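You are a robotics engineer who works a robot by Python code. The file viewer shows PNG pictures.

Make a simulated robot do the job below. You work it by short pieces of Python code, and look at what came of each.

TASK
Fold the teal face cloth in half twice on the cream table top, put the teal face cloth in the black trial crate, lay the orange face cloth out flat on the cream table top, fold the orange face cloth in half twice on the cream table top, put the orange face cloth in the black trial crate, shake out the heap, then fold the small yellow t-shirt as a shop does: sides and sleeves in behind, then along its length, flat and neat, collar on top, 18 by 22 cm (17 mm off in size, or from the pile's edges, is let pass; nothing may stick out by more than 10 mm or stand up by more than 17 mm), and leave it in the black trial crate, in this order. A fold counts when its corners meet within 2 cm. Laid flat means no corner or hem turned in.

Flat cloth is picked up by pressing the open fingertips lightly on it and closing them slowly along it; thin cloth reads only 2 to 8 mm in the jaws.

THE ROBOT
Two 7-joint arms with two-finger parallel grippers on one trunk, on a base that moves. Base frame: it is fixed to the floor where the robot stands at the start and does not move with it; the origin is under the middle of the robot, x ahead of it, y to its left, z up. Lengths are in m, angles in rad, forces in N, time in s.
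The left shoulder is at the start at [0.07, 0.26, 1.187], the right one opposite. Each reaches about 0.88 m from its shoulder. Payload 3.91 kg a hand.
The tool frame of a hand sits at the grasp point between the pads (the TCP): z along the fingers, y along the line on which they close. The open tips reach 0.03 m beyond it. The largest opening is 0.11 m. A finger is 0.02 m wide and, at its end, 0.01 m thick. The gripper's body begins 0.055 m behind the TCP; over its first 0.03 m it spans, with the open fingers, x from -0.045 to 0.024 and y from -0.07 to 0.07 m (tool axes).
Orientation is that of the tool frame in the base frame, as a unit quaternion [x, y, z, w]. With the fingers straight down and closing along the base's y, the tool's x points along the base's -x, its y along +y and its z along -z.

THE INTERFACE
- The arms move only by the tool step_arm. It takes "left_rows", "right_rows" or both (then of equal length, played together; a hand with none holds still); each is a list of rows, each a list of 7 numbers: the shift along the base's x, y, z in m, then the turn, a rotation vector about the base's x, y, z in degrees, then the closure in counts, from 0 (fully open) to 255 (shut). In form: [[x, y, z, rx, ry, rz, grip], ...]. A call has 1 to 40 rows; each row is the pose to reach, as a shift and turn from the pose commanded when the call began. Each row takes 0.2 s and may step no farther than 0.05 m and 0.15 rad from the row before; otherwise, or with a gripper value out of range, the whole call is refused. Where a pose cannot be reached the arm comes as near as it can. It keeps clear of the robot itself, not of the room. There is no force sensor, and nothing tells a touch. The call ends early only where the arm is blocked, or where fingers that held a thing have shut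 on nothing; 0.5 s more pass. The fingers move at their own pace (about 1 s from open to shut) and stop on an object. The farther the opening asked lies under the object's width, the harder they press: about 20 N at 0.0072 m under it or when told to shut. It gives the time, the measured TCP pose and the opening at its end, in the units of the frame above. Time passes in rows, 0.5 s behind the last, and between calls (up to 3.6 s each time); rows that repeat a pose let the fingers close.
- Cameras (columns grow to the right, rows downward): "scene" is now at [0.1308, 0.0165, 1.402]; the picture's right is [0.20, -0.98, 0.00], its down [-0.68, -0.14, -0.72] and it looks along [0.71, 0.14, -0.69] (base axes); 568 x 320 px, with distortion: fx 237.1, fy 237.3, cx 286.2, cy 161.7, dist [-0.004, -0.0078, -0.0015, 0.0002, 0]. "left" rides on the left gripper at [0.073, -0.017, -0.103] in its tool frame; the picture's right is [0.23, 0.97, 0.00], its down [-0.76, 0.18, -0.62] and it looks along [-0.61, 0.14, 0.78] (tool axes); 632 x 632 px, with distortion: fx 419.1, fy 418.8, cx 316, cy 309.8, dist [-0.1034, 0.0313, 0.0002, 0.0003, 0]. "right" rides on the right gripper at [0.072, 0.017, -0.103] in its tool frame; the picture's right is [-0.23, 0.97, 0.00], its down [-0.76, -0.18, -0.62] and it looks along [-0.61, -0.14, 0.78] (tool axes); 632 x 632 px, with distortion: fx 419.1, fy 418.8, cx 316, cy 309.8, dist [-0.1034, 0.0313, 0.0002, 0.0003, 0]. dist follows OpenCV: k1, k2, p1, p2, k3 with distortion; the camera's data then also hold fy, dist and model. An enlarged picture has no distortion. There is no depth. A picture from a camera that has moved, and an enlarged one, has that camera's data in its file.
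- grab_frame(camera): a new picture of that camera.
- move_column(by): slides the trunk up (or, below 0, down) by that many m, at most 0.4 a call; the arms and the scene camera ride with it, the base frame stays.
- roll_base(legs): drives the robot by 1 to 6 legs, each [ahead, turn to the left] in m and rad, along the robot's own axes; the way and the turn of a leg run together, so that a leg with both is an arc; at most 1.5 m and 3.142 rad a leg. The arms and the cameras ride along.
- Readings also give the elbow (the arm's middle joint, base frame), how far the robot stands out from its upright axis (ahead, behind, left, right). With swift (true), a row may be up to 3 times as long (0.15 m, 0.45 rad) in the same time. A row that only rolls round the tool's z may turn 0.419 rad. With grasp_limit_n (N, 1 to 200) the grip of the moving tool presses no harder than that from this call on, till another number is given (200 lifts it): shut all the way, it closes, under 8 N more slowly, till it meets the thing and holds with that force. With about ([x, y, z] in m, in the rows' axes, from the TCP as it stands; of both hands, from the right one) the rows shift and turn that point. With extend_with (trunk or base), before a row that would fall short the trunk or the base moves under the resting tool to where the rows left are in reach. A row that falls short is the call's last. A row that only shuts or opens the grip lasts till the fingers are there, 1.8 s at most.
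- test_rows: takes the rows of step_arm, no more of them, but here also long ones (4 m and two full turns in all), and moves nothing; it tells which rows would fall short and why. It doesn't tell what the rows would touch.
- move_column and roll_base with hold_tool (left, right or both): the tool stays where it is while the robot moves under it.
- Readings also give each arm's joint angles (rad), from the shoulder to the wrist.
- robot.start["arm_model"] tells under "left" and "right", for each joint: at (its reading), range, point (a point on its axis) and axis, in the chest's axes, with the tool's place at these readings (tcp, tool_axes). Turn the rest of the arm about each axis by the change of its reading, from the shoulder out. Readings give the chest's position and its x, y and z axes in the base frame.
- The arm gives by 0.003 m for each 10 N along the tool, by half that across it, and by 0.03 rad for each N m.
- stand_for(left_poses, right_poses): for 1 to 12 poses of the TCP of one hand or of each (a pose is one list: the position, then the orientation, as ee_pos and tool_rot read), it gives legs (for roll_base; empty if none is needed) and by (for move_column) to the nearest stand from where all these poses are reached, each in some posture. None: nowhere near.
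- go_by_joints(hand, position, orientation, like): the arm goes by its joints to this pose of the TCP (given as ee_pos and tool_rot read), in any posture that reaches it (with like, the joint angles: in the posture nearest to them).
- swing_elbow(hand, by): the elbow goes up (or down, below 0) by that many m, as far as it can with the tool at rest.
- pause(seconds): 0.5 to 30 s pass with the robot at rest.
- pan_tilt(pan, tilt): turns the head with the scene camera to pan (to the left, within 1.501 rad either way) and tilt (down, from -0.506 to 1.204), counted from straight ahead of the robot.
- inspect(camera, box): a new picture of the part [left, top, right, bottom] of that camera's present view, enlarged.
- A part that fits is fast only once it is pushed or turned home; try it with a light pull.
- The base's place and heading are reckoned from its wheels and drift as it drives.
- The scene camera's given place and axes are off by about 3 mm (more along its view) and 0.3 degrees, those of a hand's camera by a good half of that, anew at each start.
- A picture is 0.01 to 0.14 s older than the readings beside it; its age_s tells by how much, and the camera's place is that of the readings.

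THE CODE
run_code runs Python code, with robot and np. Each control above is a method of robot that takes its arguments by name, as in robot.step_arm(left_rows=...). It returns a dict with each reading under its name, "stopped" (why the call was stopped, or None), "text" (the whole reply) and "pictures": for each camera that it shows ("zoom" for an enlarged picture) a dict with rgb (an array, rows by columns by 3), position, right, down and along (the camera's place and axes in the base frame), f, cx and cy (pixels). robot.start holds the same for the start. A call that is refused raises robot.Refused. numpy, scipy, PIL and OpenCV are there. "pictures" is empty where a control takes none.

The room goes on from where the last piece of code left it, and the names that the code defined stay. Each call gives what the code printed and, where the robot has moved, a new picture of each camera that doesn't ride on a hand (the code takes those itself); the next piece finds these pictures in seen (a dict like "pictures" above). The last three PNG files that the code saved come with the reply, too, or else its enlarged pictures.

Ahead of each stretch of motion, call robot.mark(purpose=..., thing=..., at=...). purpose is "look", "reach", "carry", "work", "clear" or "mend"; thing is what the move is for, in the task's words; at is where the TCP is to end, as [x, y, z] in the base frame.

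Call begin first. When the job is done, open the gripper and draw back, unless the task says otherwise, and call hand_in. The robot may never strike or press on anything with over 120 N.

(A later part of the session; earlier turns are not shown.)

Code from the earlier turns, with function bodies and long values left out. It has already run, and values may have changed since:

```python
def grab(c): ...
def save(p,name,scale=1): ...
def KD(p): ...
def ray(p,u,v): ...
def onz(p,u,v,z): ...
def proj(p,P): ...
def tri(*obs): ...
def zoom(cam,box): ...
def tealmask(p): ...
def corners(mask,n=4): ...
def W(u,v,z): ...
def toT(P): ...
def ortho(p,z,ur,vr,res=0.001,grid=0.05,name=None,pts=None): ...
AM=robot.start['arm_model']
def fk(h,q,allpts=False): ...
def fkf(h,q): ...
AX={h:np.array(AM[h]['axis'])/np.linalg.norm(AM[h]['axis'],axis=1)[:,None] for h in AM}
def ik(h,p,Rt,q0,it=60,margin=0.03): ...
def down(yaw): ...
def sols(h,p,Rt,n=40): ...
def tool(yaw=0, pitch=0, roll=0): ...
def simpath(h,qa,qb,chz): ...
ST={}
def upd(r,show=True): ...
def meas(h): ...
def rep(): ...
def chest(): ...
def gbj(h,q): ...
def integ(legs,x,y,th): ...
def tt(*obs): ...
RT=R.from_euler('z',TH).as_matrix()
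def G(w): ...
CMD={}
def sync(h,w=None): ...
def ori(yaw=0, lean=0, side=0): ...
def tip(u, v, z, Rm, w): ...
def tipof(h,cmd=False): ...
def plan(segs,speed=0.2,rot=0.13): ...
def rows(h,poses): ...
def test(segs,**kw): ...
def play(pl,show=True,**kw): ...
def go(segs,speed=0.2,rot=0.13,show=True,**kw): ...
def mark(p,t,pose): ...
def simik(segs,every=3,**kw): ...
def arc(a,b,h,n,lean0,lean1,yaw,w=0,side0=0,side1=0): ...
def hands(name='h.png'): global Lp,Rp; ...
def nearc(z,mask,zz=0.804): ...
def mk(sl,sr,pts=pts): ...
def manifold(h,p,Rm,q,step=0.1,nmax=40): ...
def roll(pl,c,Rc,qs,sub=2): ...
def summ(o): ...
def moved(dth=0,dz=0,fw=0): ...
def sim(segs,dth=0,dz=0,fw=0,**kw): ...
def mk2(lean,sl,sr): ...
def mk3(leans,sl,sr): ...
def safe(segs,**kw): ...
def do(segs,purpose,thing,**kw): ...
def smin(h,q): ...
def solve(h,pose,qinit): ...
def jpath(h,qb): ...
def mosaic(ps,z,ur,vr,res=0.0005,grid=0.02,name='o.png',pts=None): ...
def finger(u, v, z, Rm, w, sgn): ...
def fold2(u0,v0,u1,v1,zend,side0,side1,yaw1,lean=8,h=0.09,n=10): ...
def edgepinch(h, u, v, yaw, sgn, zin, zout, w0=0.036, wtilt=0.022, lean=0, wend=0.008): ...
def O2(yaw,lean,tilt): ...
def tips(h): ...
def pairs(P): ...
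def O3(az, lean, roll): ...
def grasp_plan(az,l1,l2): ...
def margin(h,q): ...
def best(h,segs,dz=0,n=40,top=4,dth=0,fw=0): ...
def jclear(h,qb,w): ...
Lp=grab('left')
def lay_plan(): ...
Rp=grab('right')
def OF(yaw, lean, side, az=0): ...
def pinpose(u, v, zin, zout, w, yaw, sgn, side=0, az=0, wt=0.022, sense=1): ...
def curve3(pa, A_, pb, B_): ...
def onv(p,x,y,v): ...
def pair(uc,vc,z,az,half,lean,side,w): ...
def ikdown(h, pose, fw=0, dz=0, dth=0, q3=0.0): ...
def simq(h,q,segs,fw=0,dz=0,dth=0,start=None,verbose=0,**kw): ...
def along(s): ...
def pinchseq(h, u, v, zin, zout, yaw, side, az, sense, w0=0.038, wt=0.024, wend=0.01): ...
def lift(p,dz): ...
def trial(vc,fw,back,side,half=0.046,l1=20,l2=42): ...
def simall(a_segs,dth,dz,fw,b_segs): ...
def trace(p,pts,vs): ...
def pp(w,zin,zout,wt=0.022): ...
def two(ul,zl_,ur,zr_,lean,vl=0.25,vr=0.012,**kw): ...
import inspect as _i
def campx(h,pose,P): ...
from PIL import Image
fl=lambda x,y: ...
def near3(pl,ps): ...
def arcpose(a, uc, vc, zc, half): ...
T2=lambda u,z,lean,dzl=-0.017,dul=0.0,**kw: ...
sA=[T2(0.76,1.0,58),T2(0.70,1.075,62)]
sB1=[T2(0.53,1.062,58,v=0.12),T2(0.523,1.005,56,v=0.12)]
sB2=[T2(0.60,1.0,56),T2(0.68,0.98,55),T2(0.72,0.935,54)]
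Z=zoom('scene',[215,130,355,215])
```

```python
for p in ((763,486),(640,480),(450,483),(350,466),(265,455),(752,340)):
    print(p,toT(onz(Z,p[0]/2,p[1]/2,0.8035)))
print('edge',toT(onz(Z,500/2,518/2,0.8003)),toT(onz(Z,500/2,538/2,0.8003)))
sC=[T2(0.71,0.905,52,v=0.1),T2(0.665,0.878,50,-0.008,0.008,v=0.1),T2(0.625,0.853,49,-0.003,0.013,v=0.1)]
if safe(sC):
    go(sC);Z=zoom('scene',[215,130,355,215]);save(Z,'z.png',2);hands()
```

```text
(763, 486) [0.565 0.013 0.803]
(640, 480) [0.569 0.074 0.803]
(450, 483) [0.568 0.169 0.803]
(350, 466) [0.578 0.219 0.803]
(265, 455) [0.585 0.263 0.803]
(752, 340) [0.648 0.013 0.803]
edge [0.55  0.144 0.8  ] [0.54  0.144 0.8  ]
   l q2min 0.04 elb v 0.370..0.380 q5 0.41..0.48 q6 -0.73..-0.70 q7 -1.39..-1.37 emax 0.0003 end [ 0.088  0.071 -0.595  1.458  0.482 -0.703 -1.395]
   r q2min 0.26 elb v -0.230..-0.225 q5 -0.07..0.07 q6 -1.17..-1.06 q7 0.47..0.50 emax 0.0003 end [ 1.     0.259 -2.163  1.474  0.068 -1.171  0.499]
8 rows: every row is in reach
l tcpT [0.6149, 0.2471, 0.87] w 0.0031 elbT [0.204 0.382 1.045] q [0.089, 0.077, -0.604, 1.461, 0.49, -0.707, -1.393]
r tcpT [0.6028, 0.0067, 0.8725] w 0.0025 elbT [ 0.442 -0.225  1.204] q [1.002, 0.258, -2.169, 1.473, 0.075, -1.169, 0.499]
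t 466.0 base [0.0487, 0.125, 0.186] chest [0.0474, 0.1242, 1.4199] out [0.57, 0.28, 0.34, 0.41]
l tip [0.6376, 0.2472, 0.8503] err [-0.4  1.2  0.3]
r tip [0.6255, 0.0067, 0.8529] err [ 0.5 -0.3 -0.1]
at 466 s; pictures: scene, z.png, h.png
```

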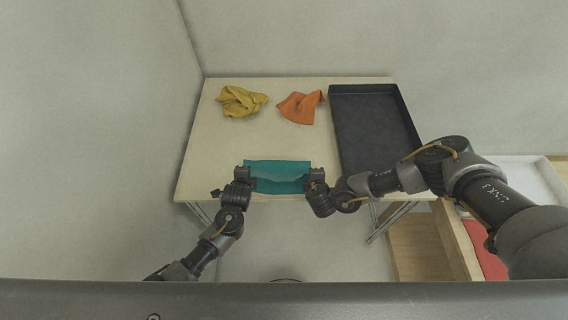

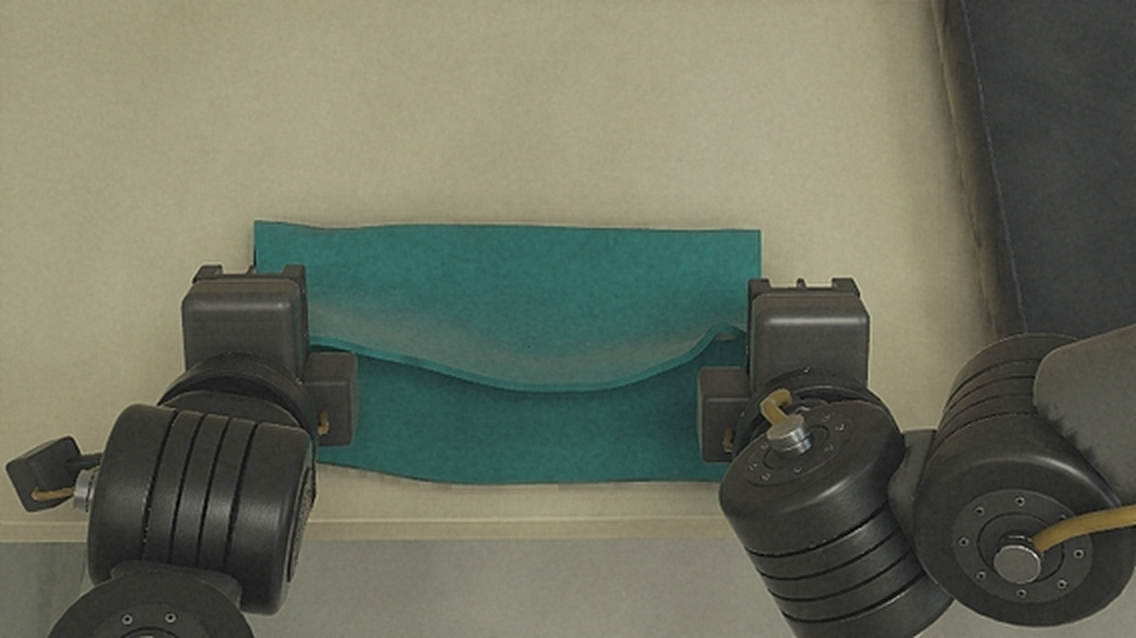

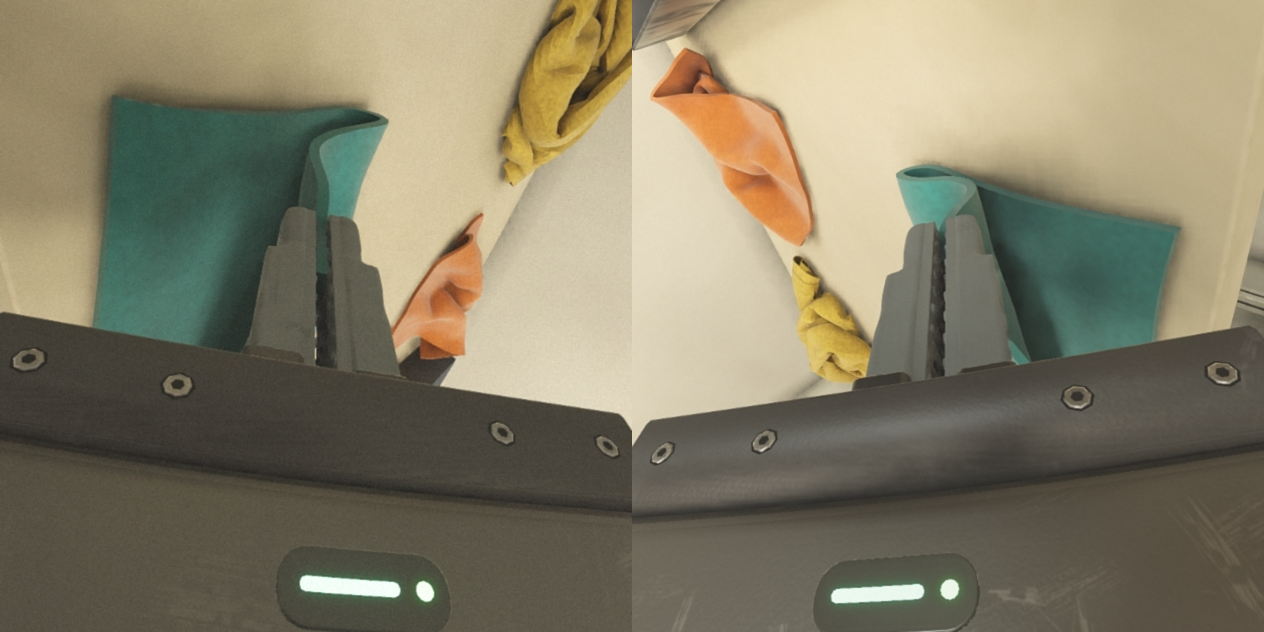

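```python
cL=toT(onz(Lp,113,96,0.8037));cR=toT(onz(Rp,1179-632,227,0.8037));print('lower L',cL,'lower R',cR,np.linalg.norm(cL-cR))
print('foldL',tt((Lp,388,121),(Z,255/2,221/2)),'foldR',tt((Rp,897-632,174),(Z,761/2,231/2)))
ZR=zoom('right',[230,130,400,300]);ZL=zoom('left',[240,90,430,280])
Image.fromarray(np.hstack([ZL['rgb'],ZR['rgb']])).save('z.png')
# held corners in the jaw plane
def onjaw(h,p,x,y):
    pos,Rm=meas(h);a=onz(p,x,y,0.0)-np.array(p['position']) if False else None
    c=np.array(p['position']);q=onz(p,x,y,c[2]-0.1) ;d=q-c
    t=((pos-c)@Rm[:,1])/(d@Rm[:,1]);P=c+t*d;return toT(P),Rm.T@(P-pos)
```

```text
lower L [0.588 0.286 0.804] lower R [0.566 0.011 0.804] 0.2755540198242755
foldL (array([0.717, 0.277, 0.819]), array([0.001, 0.001])) foldR (array([0.705, 0.005, 0.82 ]), array([0., 0.]))
at 466 s; pictures: z.png
```

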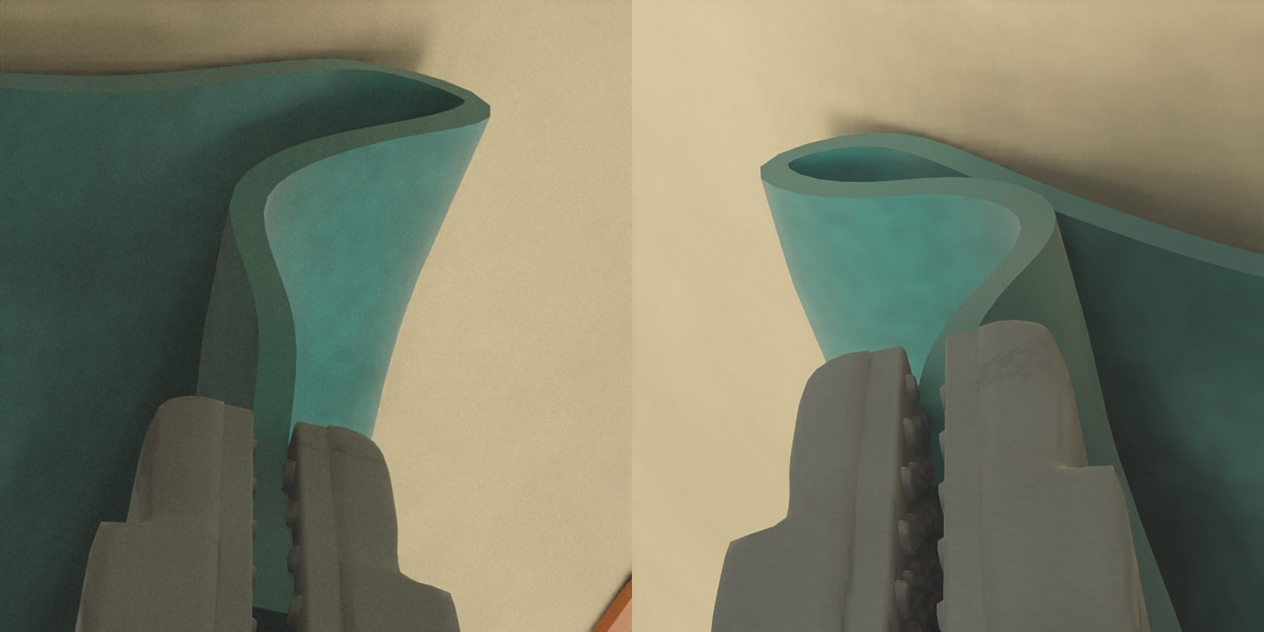

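```python
LL=lambda u,v,z,ln,w=0:tip(u,v,z,OF(-90,ln,0,-4),w)
RR=lambda u,v,z,ln,w=0:tip(u,v,z,OF(90,ln,0,-4),w)
s=[dict(L=LL(0.625,0.262,0.835,49),R=RR(0.597,0.017,0.835,49),v=0.07),dict(L=LL(0.614,0.268,0.817,50),R=RR(0.578,0.020,0.817,50),v=0.06)]
if safe(s):
    go(s);Z=zoom('scene',[215,140,345,215]);save(Z,'z.png',2);hands()
```

```text
l q2min 0.10 elb v 0.390..0.410 q5 0.35..0.44 q6 -0.69..-0.58 q7 -1.37..-1.31 emax 0.0003 end [ 0.026  0.149 -0.575  1.432  0.35  -0.577 -1.311]
   r q2min 0.17 elb v -0.219..-0.192 q5 0.08..0.16 q6 -1.29..-1.20 q7 0.51..0.56 emax 0.0003 end [ 0.912  0.167 -2.257  1.411  0.164 -1.287  0.559]
6 rows: every row is in reach
l tcpT [0.591, 0.2704, 0.8361] w 0.0031 elbT [0.181 0.412 1.044] q [0.026, 0.152, -0.576, 1.435, 0.347, -0.581, -1.306]
r tcpT [0.5556, 0.022, 0.8365] w 0.0025 elbT [ 0.424 -0.19   1.174] q [0.913, 0.166, -2.267, 1.41, 0.183, -1.288, 0.552]
t 468.0 base [0.0487, 0.125, 0.186] chest [0.0475, 0.1245, 1.4199] out [0.55, 0.28, 0.38, 0.38]
l tip [0.6138, 0.2688, 0.8167] err [-0.2  0.8 -0.3]
r tip [0.5786, 0.0205, 0.8174] err [0.6 0.5 0.4]
at 468 s; pictures: scene, z.png, h.png
```

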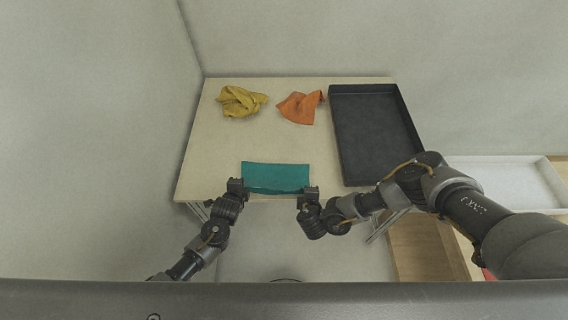

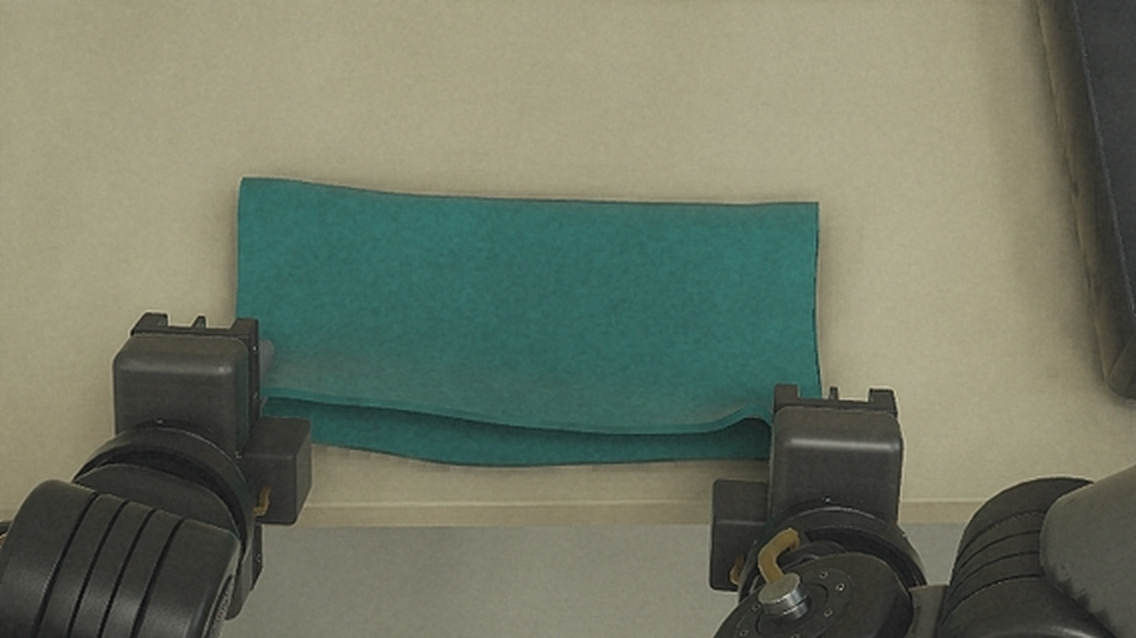

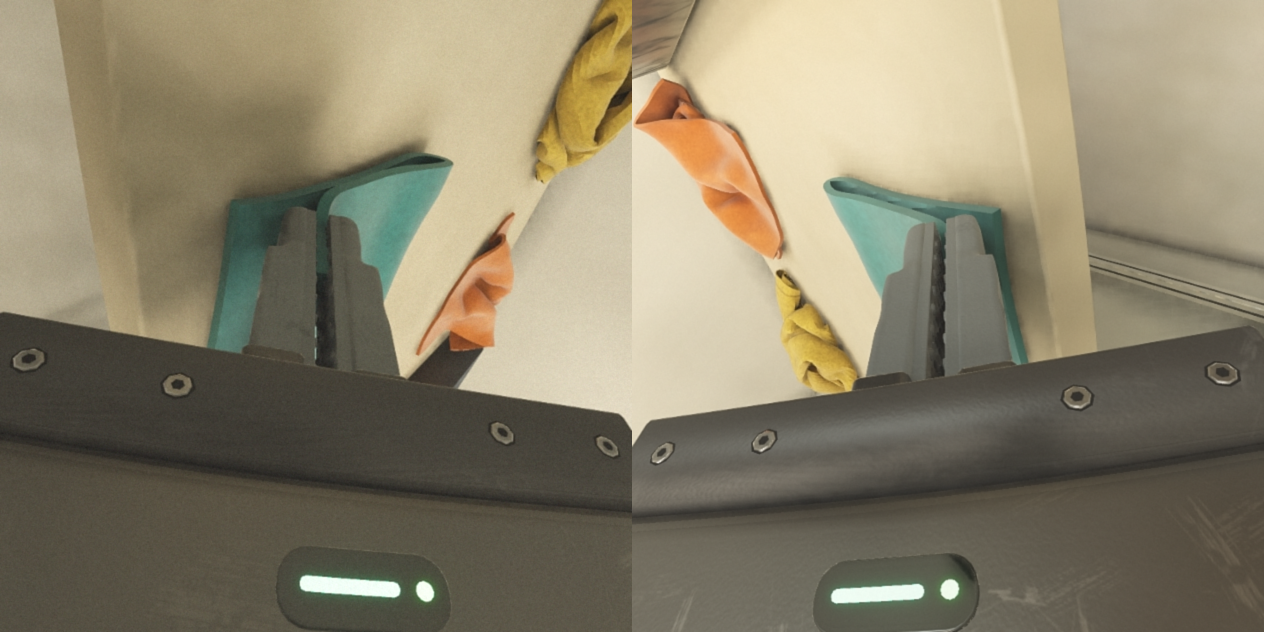

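```python
cL=toT(onz(Lp,234,201,0.8037));cR=toT(onz(Rp,999-632,208,0.8037));print('lower L',cL,'lower R',cR)
print('foldL',tt((Lp,452,163),(Z,243/2,178/2)),'foldR',tt((Rp,824-632,185),(Z,818/2,203/2)))
ZR=zoom('right',[230,150,400,320]);ZL=zoom('left',[220,140,390,310])
Image.fromarray(np.hstack([ZL['rgb'],ZR['rgb']])).save('z.png')
```

```text
lower L [0.585 0.287 0.804] lower R [0.564 0.011 0.804]
foldL (array([0.709, 0.282, 0.82 ]), array([0.001, 0.001])) foldR (array([0.695, 0.011, 0.813]), array([0., 0.]))
at 468 s; pictures: z.png
```

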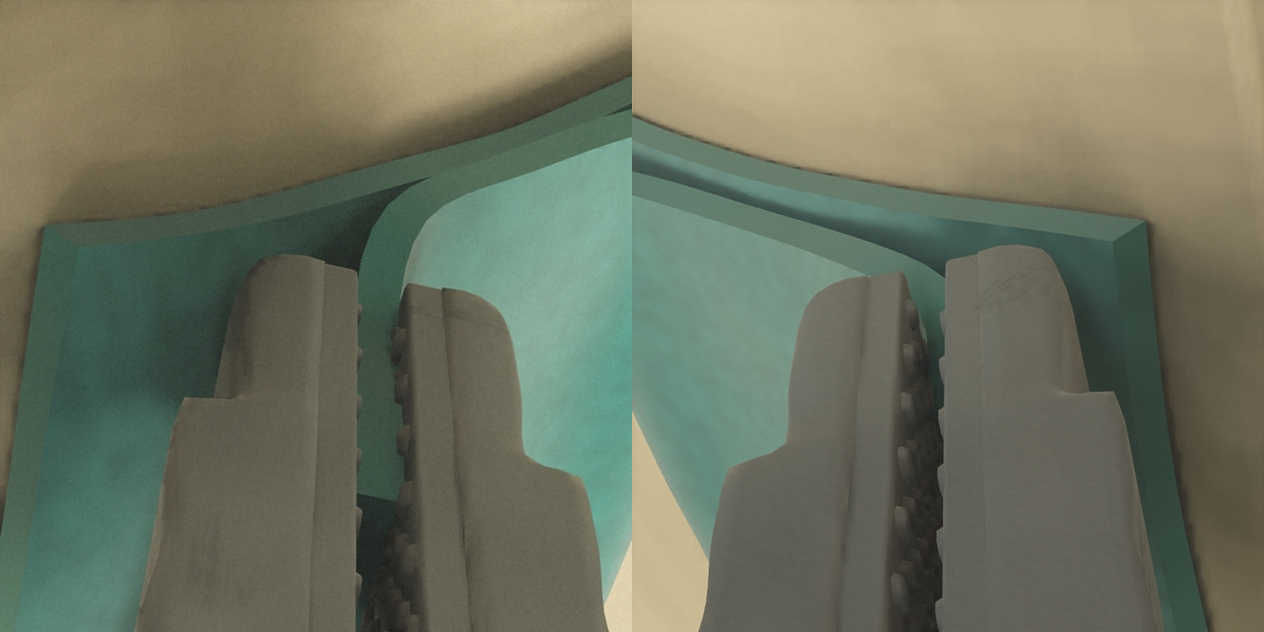

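```python
def rel(h,sgn,w=0.03,back=0.04,up=0.004):
    p,Rm,_=CMD[h];f=toT(p+0.03*Rm[:,2]+sgn*0.0015*Rm[:,1])
    d=RT.T@Rm[:,2];d[2]=0;d/=np.linalg.norm(d)
    return finger(*f,Rm,w,sgn),finger(*(f-back*d+[0,0,up]),Rm,w,sgn)
a1,a2=rel('left',-1,back=0.045);b1,b2=rel('right',1,back=0.035)
s=[dict(L=a1,R=b1,n=3),dict(L=a2,R=b2,v=0.08),dict(L=tip(0.545,0.27,0.86,OF(-90,50,0,-4),0.035),R=tip(0.545,0.025,0.865,OF(80,42,0,-4),0.05))]
do(s,'clear','teal face cloth')
Z=zoom('scene',[215,140,345,215]);save(Z,'z.png',2);hands()
```

```text
l q2min 0.15 elb v 0.411..0.432 q5 0.35..0.51 q6 -0.69..-0.59 q7 -1.44..-1.31 emax 0.0002 end [-0.143  0.207 -0.625  1.752  0.507 -0.692 -1.441]
   r q2min 0.17 elb v -0.246..-0.193 q5 0.08..0.21 q6 -1.39..-1.29 q7 0.47..0.56 emax 0.0002 end [ 0.821  0.327 -1.918  1.694  0.075 -1.393  0.472]
8 rows: every row is in reach
l tcpT [0.5218, 0.2722, 0.8797] w 0.036 elbT [0.114 0.43  1.046] q [-0.15, 0.201, -0.604, 1.756, 0.487, -0.695, -1.445]
r tcpT [0.5247, 0.0256, 0.8871] w 0.0499 elbT [ 0.4   -0.246  1.162] q [0.824, 0.325, -1.929, 1.691, 0.091, -1.395, 0.468]
t 470.6 base [0.0487, 0.125, 0.186] chest [0.0471, 0.1235, 1.4201] out [0.5, 0.28, 0.39, 0.43]
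l tip [0.5447, 0.2705, 0.8604] err [-0.3  0.5  0.4]
r tip [0.5449, 0.0242, 0.8649] err [-0.1 -0.8 -0.1]
at 471 s; pictures: scene, z.png, h.png
```

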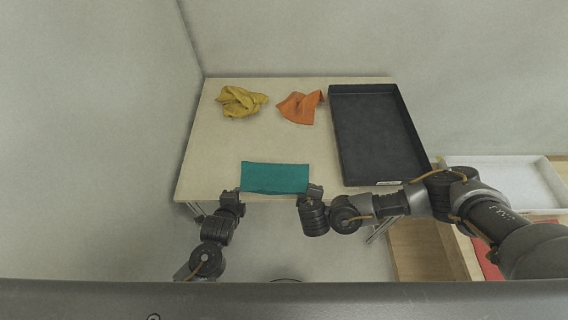

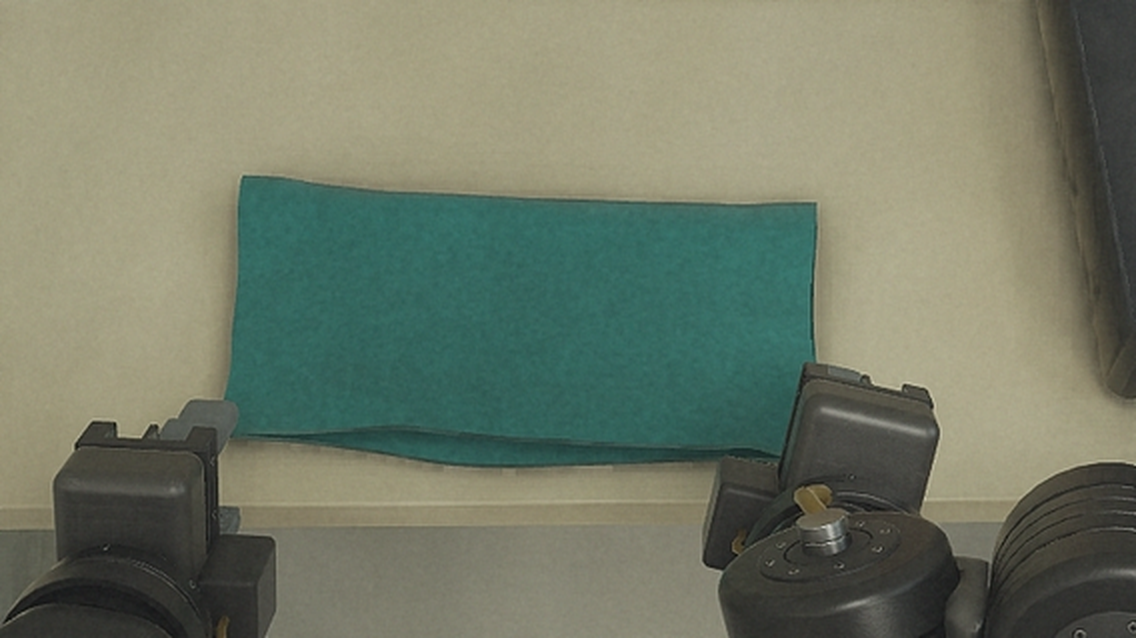

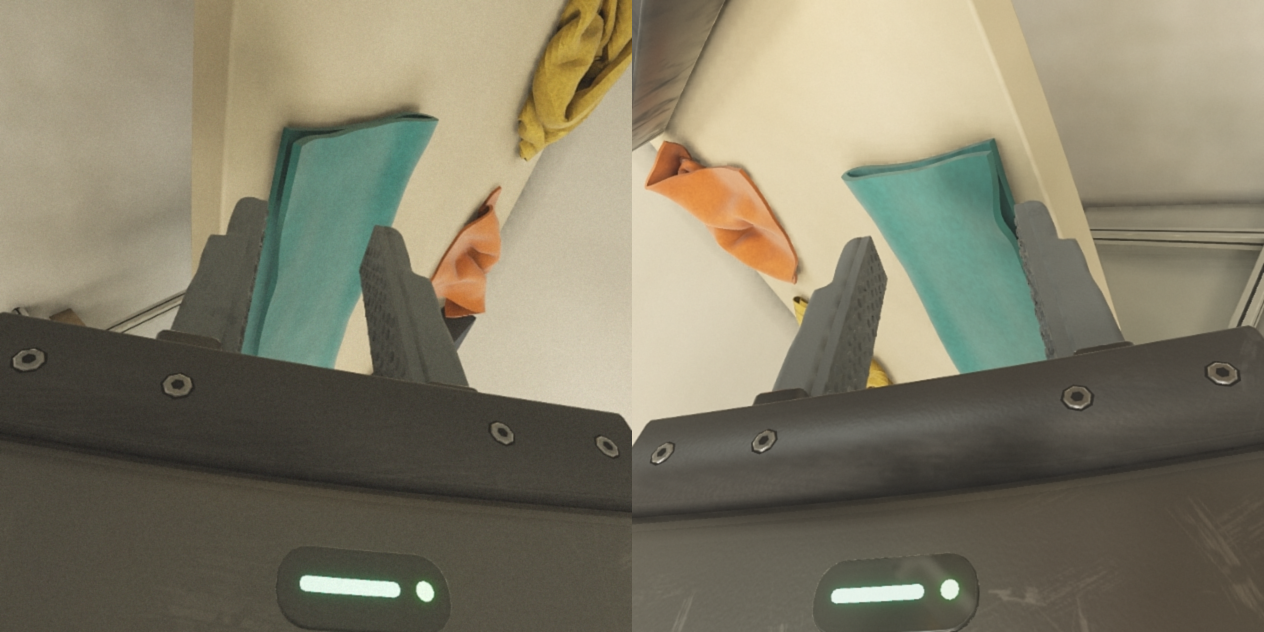

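```python
ZL=zoom('left',[250,95,340,185]);ZR=zoom('right',[320,110,410,200])
Image.fromarray(np.hstack([ZL['rgb'],ZR['rgb']])).save('z.png')
```

```text
at 471 s; pictures: z.png
```

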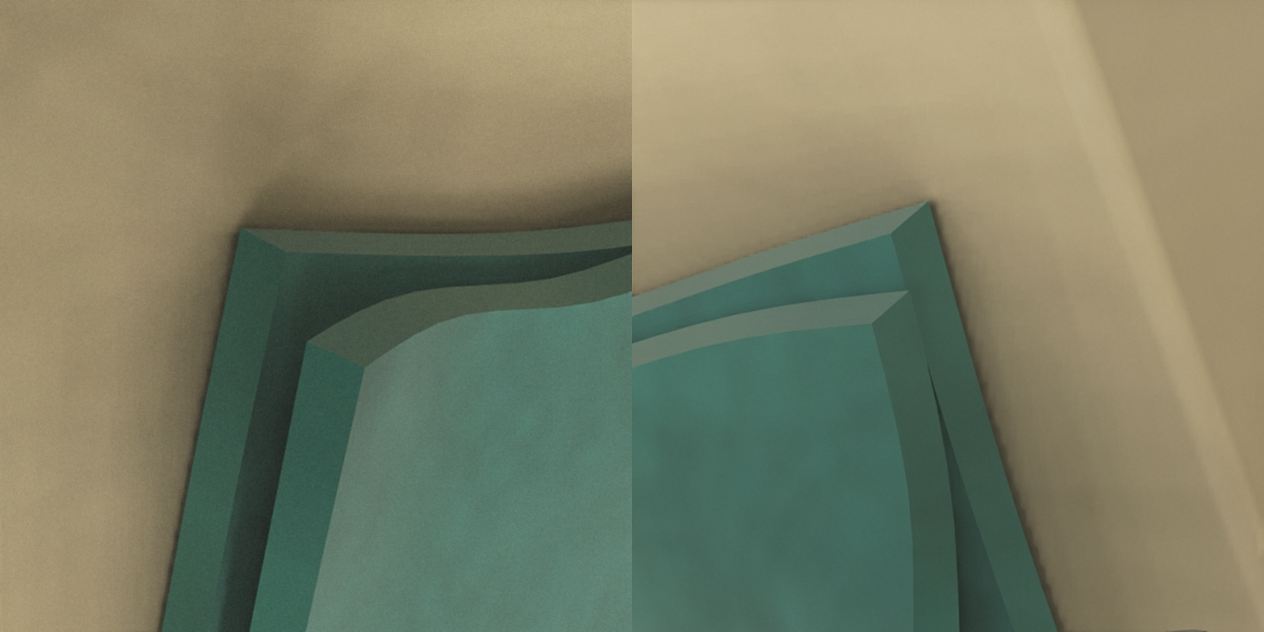

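```python
print('L low',toT(onz(ZL,241,229,0.8003)),toT(onz(ZL,286,252,0.8037)));print('L top',[toT(onz(ZL,365,367,z)) for z in (0.8075,0.811,0.815)])
print('R low',toT(onz(ZR,930-632,202,0.8003)),toT(onz(ZR,891-632,234,0.8037)));print('R top',[toT(onz(ZR,872-632,324,z)) for z in (0.8075,0.811)])
def PT(u,v,z,az,ln,w=0.07): return tip(u,v,z,OF(0,ln,0,az),w)
for ln in (0,12):
    dz=0.01*np.sin(np.radians(ln))
    s=[dict(R=tip(0.58,0.09,0.87,OF(40,25,0,-4),0.07)),dict(R=PT(0.638,0.148,0.84,-4.5,ln)),dict(R=PT(0.638,0.148,0.8058+dz,-4.5,ln)),dict(R=PT(0.655,0.13,0.8058+dz,45,ln)),dict(R=PT(0.65,0.11,0.8058+dz,96,ln))]
    print(ln,safe(s))
    s=[dict(L=tip(0.58,0.2,0.87,OF(-45,25,0,-4),0.07)),dict(L=PT(0.638,0.148,0.84,-4.5,ln)),dict(L=PT(0.638,0.148,0.8058+dz,-4.5,ln)),dict(L=PT(0.655,0.13,0.8058+dz,45,ln/2)),dict(L=PT(0.65,0.11,0.8058+dz,96,0))]
    print(ln,safe(s))
```

```text
L low [0.586 0.286 0.8  ] [0.587 0.286 0.804]
L top [array([0.593, 0.278, 0.807]), array([0.589, 0.281, 0.811]), array([0.584, 0.283, 0.815])]
R low [0.567 0.013 0.8  ] [0.568 0.014 0.804]
R top [array([0.569, 0.018, 0.807]), array([0.565, 0.017, 0.811])]
Traceback (most recent call last):
  File "code31", line 3, in safe
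    o=roll(plan(segs,kw.get('speed',0.2),kw.get('rot',0.13)),*moved());summ(o)
                                                              ~~~~~^^
  File "code29", line 18, in moved
    for h in qs: qs[h],e,_=ik(h,Rc.T@(CMD[h][0]-c),Rc.T@CMD[h][1],qs[h])
                           ~~^^^^^^^^^^^^^^^^^^^^^^^^^^^^^^^^^^^^^^^^^^^
  File "code8", line 18, in ik
    t,Rm,pts,axs=fkf(h,q)
                 ~~~^^^^^
  File "code8", line 7, in fkf
    p=PT[h][i];a=AX[h][i]
      ~~^^^
TypeError: 'function' object is not subscriptable
at 471 s; pictures: none, as the robot has not moved
```

```python
PRT=PT
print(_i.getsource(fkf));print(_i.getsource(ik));am=robot.start['arm_model'];print(am['left']);print(type(AX['left']),np.array(AX['left']).shape)
```

```text
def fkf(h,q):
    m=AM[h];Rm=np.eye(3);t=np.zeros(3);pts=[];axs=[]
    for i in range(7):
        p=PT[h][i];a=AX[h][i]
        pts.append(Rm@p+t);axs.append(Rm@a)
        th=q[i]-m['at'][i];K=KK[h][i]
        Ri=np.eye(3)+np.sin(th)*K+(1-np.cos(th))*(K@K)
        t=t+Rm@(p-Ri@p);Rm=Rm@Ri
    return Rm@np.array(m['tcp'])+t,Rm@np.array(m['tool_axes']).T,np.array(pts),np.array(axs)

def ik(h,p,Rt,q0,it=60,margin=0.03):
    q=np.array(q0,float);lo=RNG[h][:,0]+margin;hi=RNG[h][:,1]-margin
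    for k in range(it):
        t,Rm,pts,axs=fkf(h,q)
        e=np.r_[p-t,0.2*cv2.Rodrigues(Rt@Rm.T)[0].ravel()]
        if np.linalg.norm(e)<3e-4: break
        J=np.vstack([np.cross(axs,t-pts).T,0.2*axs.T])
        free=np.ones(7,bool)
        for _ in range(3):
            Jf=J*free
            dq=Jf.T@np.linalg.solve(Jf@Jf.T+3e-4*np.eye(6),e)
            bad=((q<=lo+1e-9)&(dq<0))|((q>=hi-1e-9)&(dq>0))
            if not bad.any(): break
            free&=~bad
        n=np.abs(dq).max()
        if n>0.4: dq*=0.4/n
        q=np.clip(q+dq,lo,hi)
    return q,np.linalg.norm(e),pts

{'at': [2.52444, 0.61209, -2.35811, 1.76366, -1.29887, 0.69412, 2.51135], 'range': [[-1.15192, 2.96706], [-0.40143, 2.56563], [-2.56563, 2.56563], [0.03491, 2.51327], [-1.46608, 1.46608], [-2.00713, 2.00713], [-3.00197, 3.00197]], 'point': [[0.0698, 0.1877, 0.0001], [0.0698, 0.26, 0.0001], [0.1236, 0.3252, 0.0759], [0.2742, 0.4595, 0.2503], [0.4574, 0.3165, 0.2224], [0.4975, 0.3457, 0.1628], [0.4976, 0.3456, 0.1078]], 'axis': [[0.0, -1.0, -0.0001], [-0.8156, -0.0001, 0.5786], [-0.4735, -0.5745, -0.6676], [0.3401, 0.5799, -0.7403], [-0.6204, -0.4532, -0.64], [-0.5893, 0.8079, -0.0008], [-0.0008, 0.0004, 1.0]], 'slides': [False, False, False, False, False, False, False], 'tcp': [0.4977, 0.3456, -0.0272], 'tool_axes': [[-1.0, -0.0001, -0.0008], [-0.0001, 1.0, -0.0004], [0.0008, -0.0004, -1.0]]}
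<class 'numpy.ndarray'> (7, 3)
at 471 s; pictures: none, as the robot has not moved
```

```python
PT={h:np.array(AM[h]['point']) for h in ('left','right')}
c_,Rc_=chest();print(toT(c_+Rc_@fkf('right',ST['right_joint angles'])[0]),toT(meas('right')[0]))
for ln in (0,12):
    dz=0.01*np.sin(np.radians(ln))
    s=[dict(R=tip(0.58,0.09,0.87,OF(40,25,0,-4),0.07)),dict(R=PRT(0.638,0.148,0.84,-4.5,ln)),dict(R=PRT(0.638,0.148,0.8058+dz,-4.5,ln)),dict(R=PRT(0.655,0.13,0.8058+dz,45,ln)),dict(R=PRT(0.65,0.11,0.8058+dz,96,ln))]
    print(ln,safe(s))
    s=[dict(L=tip(0.58,0.2,0.87,OF(-45,25,0,-4),0.07)),dict(L=PRT(0.638,0.148,0.84,-4.5,ln)),dict(L=PRT(0.638,0.148,0.8058+dz,-4.5,ln)),dict(L=PRT(0.655,0.13,0.8058+dz,45,ln/2)),dict(L=PRT(0.65,0.11,0.8058+dz,96,0))]
    print(ln,safe(s))
```

```text
[0.525 0.025 0.887] [0.525 0.026 0.887]
   r q2min -0.37 elb v -0.243..-0.002 q5 -0.18..0.04 q6 -1.45..-1.05 q7 -1.21..0.81 emax 0.0458 end [ 0.825 -0.366 -0.319  0.182 -0.    -1.053 -1.206]
28 rows: right hand would fall short: row 13, 14, 15, 16, 17, 18, 19, 20, 21, 22, 23, 24, 25, 26, 27, 28 (row 13: the arm would meet the robot's body; short by 0.007 m and 0.052 rad; the last pose is in reach with the trunk moved by -0.15 m; with extend_with the robot looks for a place from which the rows are in reach)
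0 False
   l q2min -0.37 elb v 0.223..0.404 q5 -0.00..1.11 q6 -1.33..-0.78 q7 -1.43..2.15 emax 0.0015 end [ 0.827 -0.353 -0.308  0.181 -0.001 -1.059  2.152]
29 rows: left hand would fall short: row 24, 26, 27, 28, 29 (row 24: the arm would meet the robot's body; short by 0.001 m and 0.052 rad; the last pose is in reach with the trunk moved by -0.1 m; with extend_with the robot looks for a place from which the rows are in reach)
0 False
   r q2min -0.33 elb v -0.243..-0.012 q5 -0.60..0.12 q6 -1.42..-0.83 q7 -1.00..0.66 emax 0.0003 end [ 0.85  -0.269 -0.247  0.161 -0.381 -0.956 -1.003]
27 rows: every row is in reach
12 True
   l q2min -0.37 elb v 0.222..0.404 q5 0.01..1.00 q6 -1.20..-0.78 q7 -1.43..2.15 emax 0.0005 end [ 0.83  -0.355 -0.304  0.181  0.005 -1.065  2.145]
29 rows: left hand would fall short: row 27, 28, 29 (row 27: the arm would meet the robot's body; short by 0.003 m and 0.122 rad; the last pose is in reach with the trunk moved by -0.1 m; with extend_with the robot looks for a place from which the rows are in reach)
12 False
at 471 s; pictures: scene
```

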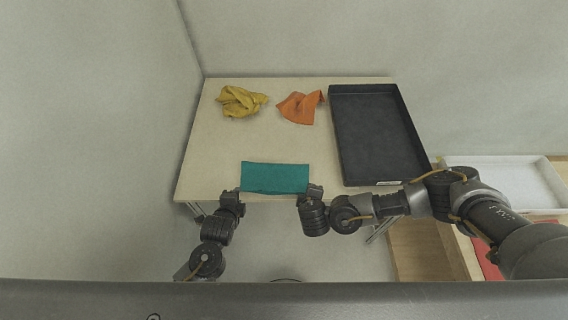

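```python
robot.mark(purpose='reach',thing='teal face cloth',at=list(map(float,W(0.638,0.148,0.836))))
r=robot.roll_base(legs=[[0.05,0]]);upd(r,False);sync('left');sync('right');rep()
Z=zoom('scene',[215,150,345,225]);save(Z,'z.png',2)
for ln in (0,8):
    dz=0.01*np.sin(np.radians(ln))
    s=[dict(R=tip(0.62,0.09,0.865,OF(40,22,0,-4),0.07),L=tip(0.53,0.33,0.875,OF(-90,52,0,0),0.04)),dict(R=PRT(0.638,0.148,0.835,-4.5,ln)),dict(R=PRT(0.638,0.148,0.8058+dz,-4.5,ln)),dict(R=PRT(0.66,0.125,0.8058+dz,45,ln)),dict(R=PRT(0.65,0.10,0.8058+dz,96,ln))]
    print(ln,safe(s))
```

```text
l tcpT [0.5714, 0.2715, 0.88] w 0.036 elbT [0.165 0.429 1.046] q [-0.15, 0.201, -0.604, 1.756, 0.487, -0.695, -1.445]
r tcpT [0.5742, 0.0252, 0.8876] w 0.0499 elbT [ 0.45  -0.246  1.162] q [0.822, 0.325, -1.927, 1.691, 0.091, -1.395, 0.468]
t 472.1 base [0.1002, 0.1355, 0.191] chest [0.0948, 0.1333, 1.4201] out [0.5, 0.28, 0.39, 0.42]
   l q2min 0.22 elb v 0.436..0.472 q5 0.50..0.57 q6 -0.69..-0.62 q7 -1.45..-1.44 emax 0.0003 end [-0.343  0.311 -0.572  1.928  0.57  -0.619 -1.439]
   r q2min -0.35 elb v -0.243..-0.008 q5 -0.76..0.10 q6 -1.49..-1.16 q7 -0.36..0.58 emax 0.0002 end [ 0.692 -0.181 -0.647  0.599 -0.759 -1.16  -0.357]
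28 rows: every row is in reach
LEFT ELBOW NEAR WALL
0 False
   l q2min 0.22 elb v 0.436..0.472 q5 0.50..0.57 q6 -0.69..-0.62 q7 -1.45..-1.44 emax 0.0003 end [-0.343  0.311 -0.572  1.928  0.57  -0.619 -1.439]
   r q2min -0.29 elb v -0.243..-0.027 q5 -0.85..0.14 q6 -1.45..-1.09 q7 -0.37..0.64 emax 0.0001 end [ 0.659 -0.136 -0.54   0.656 -0.847 -1.09  -0.373]
27 rows: every row is in reach
LEFT ELBOW NEAR WALL
8 False
at 472 s; pictures: scene, z.png
```

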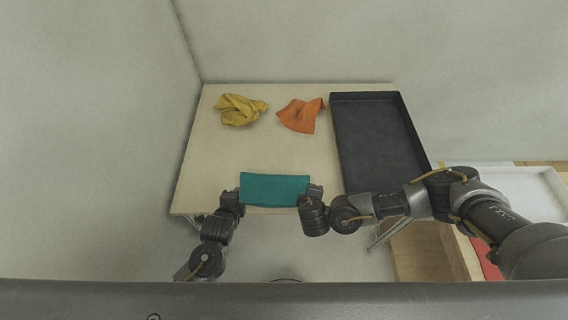

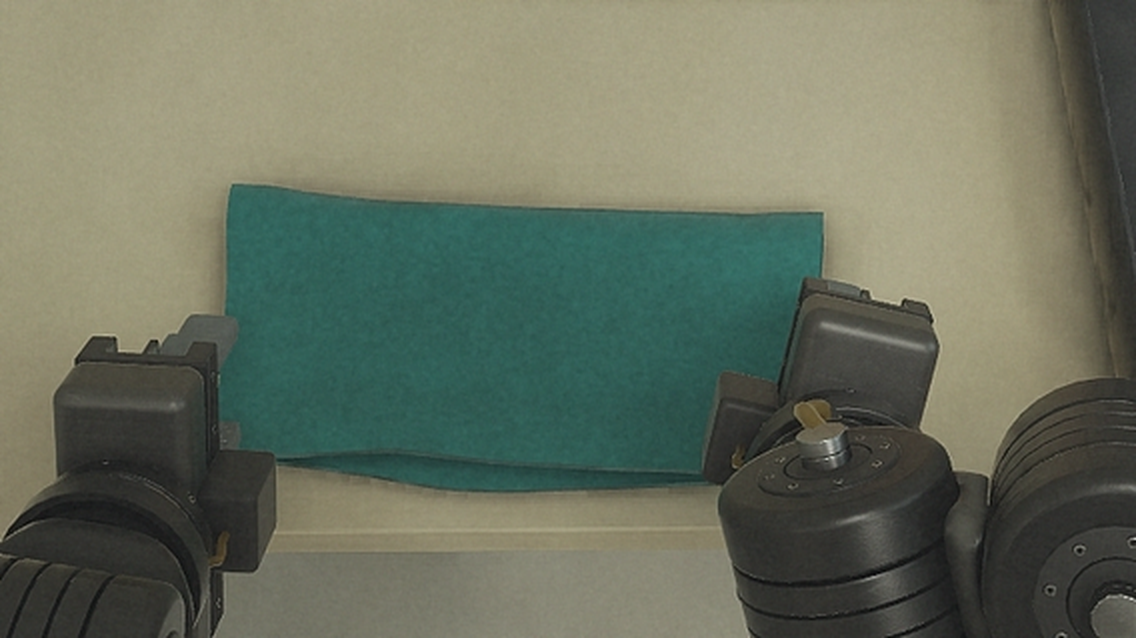

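```python
ln=5;dz=0.01*np.sin(np.radians(ln))
s=[dict(R=tip(0.62,0.09,0.865,OF(40,22,0,-4),0.07),L=tip(0.53,0.25,0.87,OF(-90,52,0,0),0.04)),dict(R=PRT(0.638,0.148,0.832,-4.5,ln)),dict(R=PRT(0.638,0.148,0.8058+dz,-4.5,ln),v=0.06)]
s2=[dict(R=PRT(0.66,0.13,0.8058+dz,42,ln),rot=0.11),dict(R=PRT(0.655,0.105,0.8058+dz,92,ln),rot=0.11)]
if safe(s+s2):
    robot.mark(purpose='work',thing='teal face cloth',at=list(map(float,s2[-1]['R'][0])))
    go(s);go(s2)
    Z=zoom('scene',[215,140,345,235]);save(Z,'z.png',2);hands()
```

```text
l q2min 0.12 elb v 0.399..0.425 q5 0.53..0.74 q6 -0.68..-0.57 q7 -1.63..-1.48 emax 0.0000 end [-0.298  0.125 -0.685  1.841  0.736 -0.574 -1.626]
   r q2min -0.31 elb v -0.243..-0.020 q5 -0.77..0.12 q6 -1.46..-1.12 q7 -0.34..0.62 emax 0.0003 end [ 0.678 -0.167 -0.572  0.613 -0.766 -1.116 -0.343]
31 rows: every row is in reach
l tcpT [0.5068, 0.2499, 0.888] w 0.0391 elbT [0.107 0.4   1.052] q [-0.3, 0.124, -0.686, 1.841, 0.737, -0.569, -1.628]
r tcpT [0.6364, 0.149, 0.8378] w 0.0698 elbT [ 0.411 -0.045  1.131] q [0.588, -0.234, -0.705, 0.745, -0.492, -1.239, 1.257]
t 476.5 base [0.1001, 0.1354, 0.191] chest [0.0961, 0.1334, 1.4202] out [0.56, 0.28, 0.36, 0.33]
l tip [0.5305, 0.2499, 0.8696] err [ 0.5 -0.1 -0.4]
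r tip [0.639, 0.1488, 0.8079] err [1.  0.8 1.2]
l tcpT [0.507, 0.2502, 0.8879] w 0.0391 elbT [0.107 0.4   1.052] q [-0.3, 0.124, -0.686, 1.841, 0.737, -0.569, -1.628]
r tcpT [0.6564, 0.1027, 0.8379] w 0.0698 elbT [ 0.478 -0.063  1.191] q [0.855, -0.173, -1.0, 0.428, -0.977, -0.724, 0.072]
t 480.3 base [0.1001, 0.1354, 0.191] chest [0.0963, 0.1339, 1.4202] out [0.59, 0.28, 0.36, 0.33]
r tip [0.6563, 0.1053, 0.808] err [1.3 0.3 1.3]
at 480 s; pictures: scene, z.png, h.png
```

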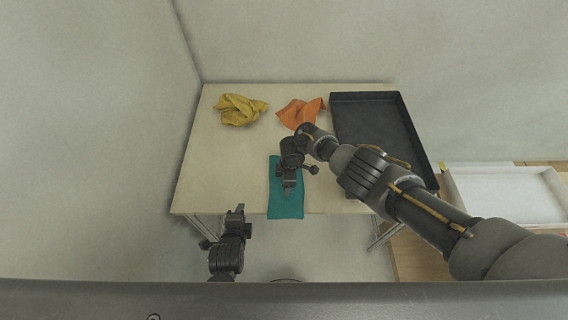

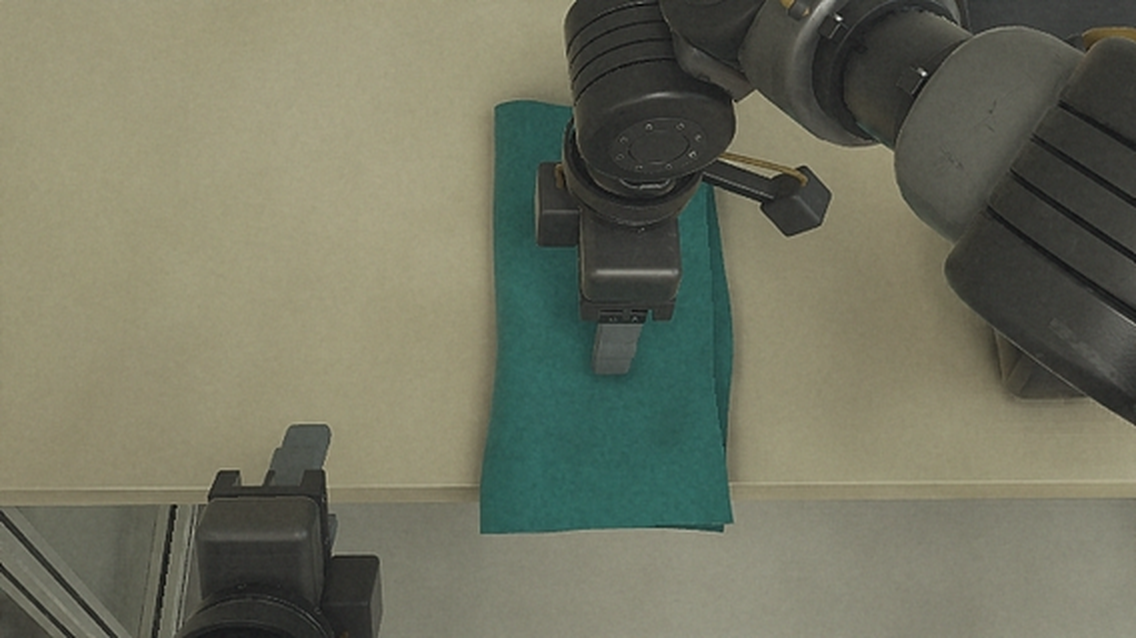

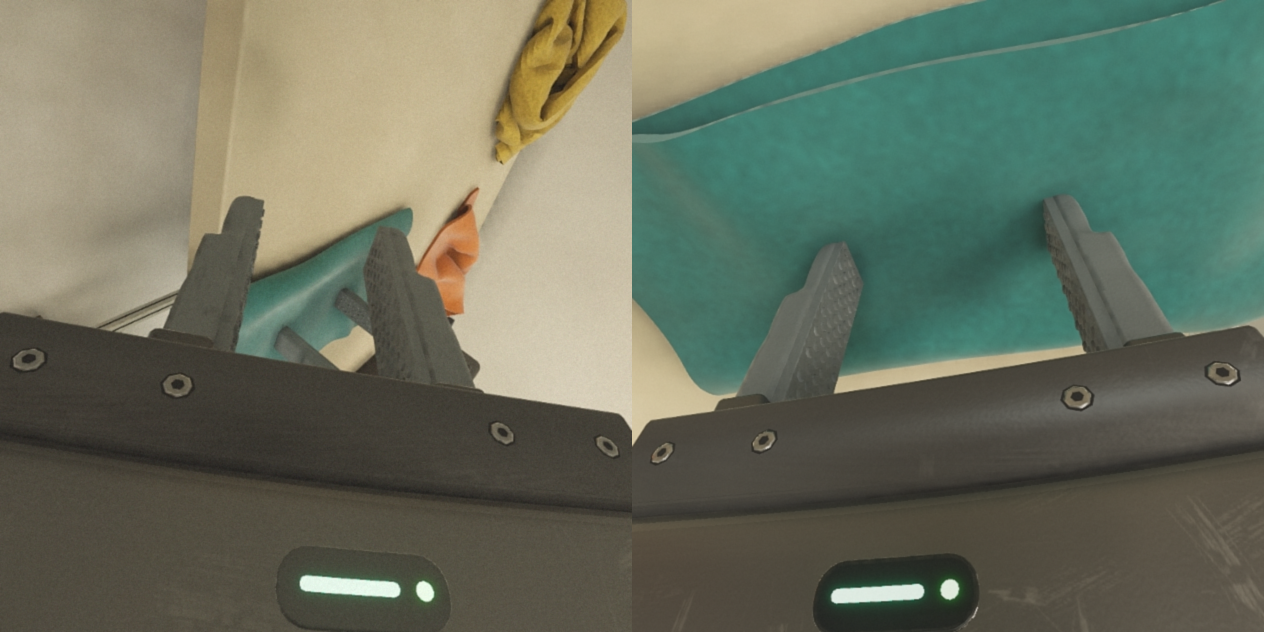

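```python
for nm,p,z in (('tube near',(481,533),0.812),('top corner',(733,523),0.81),('low corner',(723,531),0.803),('tube far',(495,103),0.812),('edge top',(400,486),0.8003),('edge low',(400,503),0.78),('edge top',(850,483),0.8003)):
    print(nm,toT(onz(Z,p[0]/2,p[1]/2,z)))
print(toT(onz(Lp,232,100,0.8003)),toT(onz(Lp,240,100,0.8003)),toT(onz(Lp,198,100,0.8003)))
```

```text
tube near [0.519 0.173 0.812]
top corner [0.523 0.041 0.81 ]
low corner [0.522 0.046 0.803]
tube far [0.79  0.172 0.812]
edge top [0.55  0.218 0.8  ]
edge low [0.548 0.22  0.78 ]
edge top [ 0.548 -0.024  0.8  ]
[0.549 0.279 0.8  ] [0.553 0.279 0.8  ] [0.531 0.28  0.8  ]
at 480 s; pictures: none, as the robot has not moved
```

```python
sS=[dict(R=PRT(0.647,0.105,0.8058+dz,92,ln),v=0.04),dict(R=PRT(0.645,0.10,0.835,92,ln),v=0.1),dict(R=tip(0.60,0.07,0.865,OF(90,30,8),0.05)),dict(R=tip(0.55,0.055,0.865,OF(90,55,8),0.045))]
P2=lambda u,z,lean,w=0,vc=0.108,half=0.051,az=0,**kw: dict(pair(u,vc,z,az,half,lean,8,w),**kw)
sG=[P2(0.48,0.83,68,0.045),P2(0.495,0.804,72,0.045),P2(0.541,0.803,72,0.045),P2(0.541,0.803,72,0),P2(0.55,0.90,66),P2(0.53,1.0,64),P2(0.52,1.06,64),P2(0.52,1.0,60),P2(0.60,1.0,56),P2(0.68,0.98,55),P2(0.72,0.935,54),P2(0.66,0.88,52),P2(0.59,0.825,52)]
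for fw in (0,-0.06,-0.1):
    c0,R0_=chest();qs={h:np.array(ST[h+'_joint angles']) for h in CMD};sv=dict(CMD)
    pl=plan(sS);o=roll(pl,c0,R0_,qs);summ(o)
    for h in pl: qs[h]=o[h][-1][0];CMD[h]=list(pl[h][-1])
    for h in CMD: CMD[h]=[CMD[h][0]+fw*R0_[:,0],CMD[h][1],0]
    print(fw);summ(roll(plan(sG),c0+fw*R0_[:,0],R0_,qs));CMD.update(sv)
```

```text
r q2min -0.14 elb v -0.254..-0.073 q5 -1.16..0.65 q6 -1.54..-0.75 q7 0.13..1.67 emax 0.0002 end [ 1.082 -0.087 -2.536  1.685 -0.692 -1.542  1.665]
0
   l q2min -0.11 elb v 0.307..0.393 q5 0.44..0.94 q6 -0.86..0.22 q7 -2.23..-1.34 emax 0.0002 end [-0.138 -0.034 -0.626  1.497  0.477 -0.459 -1.488]
   r q2min -0.23 elb v -0.224..-0.041 q5 -1.44..0.59 q6 -1.98..-1.12 q7 0.38..2.36 emax 0.0294 end [ 0.948  0.092 -2.536  1.48   0.588 -1.256  0.378]
   r q2min -0.14 elb v -0.254..-0.073 q5 -1.16..0.65 q6 -1.54..-0.75 q7 0.13..1.67 emax 0.0002 end [ 1.082 -0.087 -2.536  1.685 -0.692 -1.542  1.665]
-0.06
   l q2min -0.11 elb v 0.307..0.392 q5 0.33..0.94 q6 -0.88..0.17 q7 -2.15..-1.31 emax 0.0002 end [-0.006 -0.072 -0.557  1.364  0.395 -0.471 -1.454]
   r q2min -0.21 elb v -0.237..-0.034 q5 -1.44..0.15 q6 -1.88..-0.90 q7 0.82..2.36 emax 0.0528 end [ 1.063  0.037 -2.536  1.374  0.15  -1.135  0.822]
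   r q2min -0.14 elb v -0.254..-0.073 q5 -1.16..0.65 q6 -1.54..-0.75 q7 0.13..1.67 emax 0.0002 end [ 1.082 -0.087 -2.536  1.685 -0.692 -1.542  1.665]
-0.1
   l q2min -0.13 elb v 0.309..0.390 q5 0.26..0.92 q6 -0.90..0.14 q7 -2.07..-1.28 emax 0.0002 end [ 0.092 -0.093 -0.523  1.252  0.346 -0.463 -1.421]
   r q2min -0.28 elb v -0.234..-0.060 q5 -1.40..0.05 q6 -1.74..-0.76 q7 0.93..2.32 emax 0.0579 end [ 1.092  0.009 -2.536  1.262  0.046 -1.019  0.928]
at 480 s; pictures: none, as the robot has not moved
```

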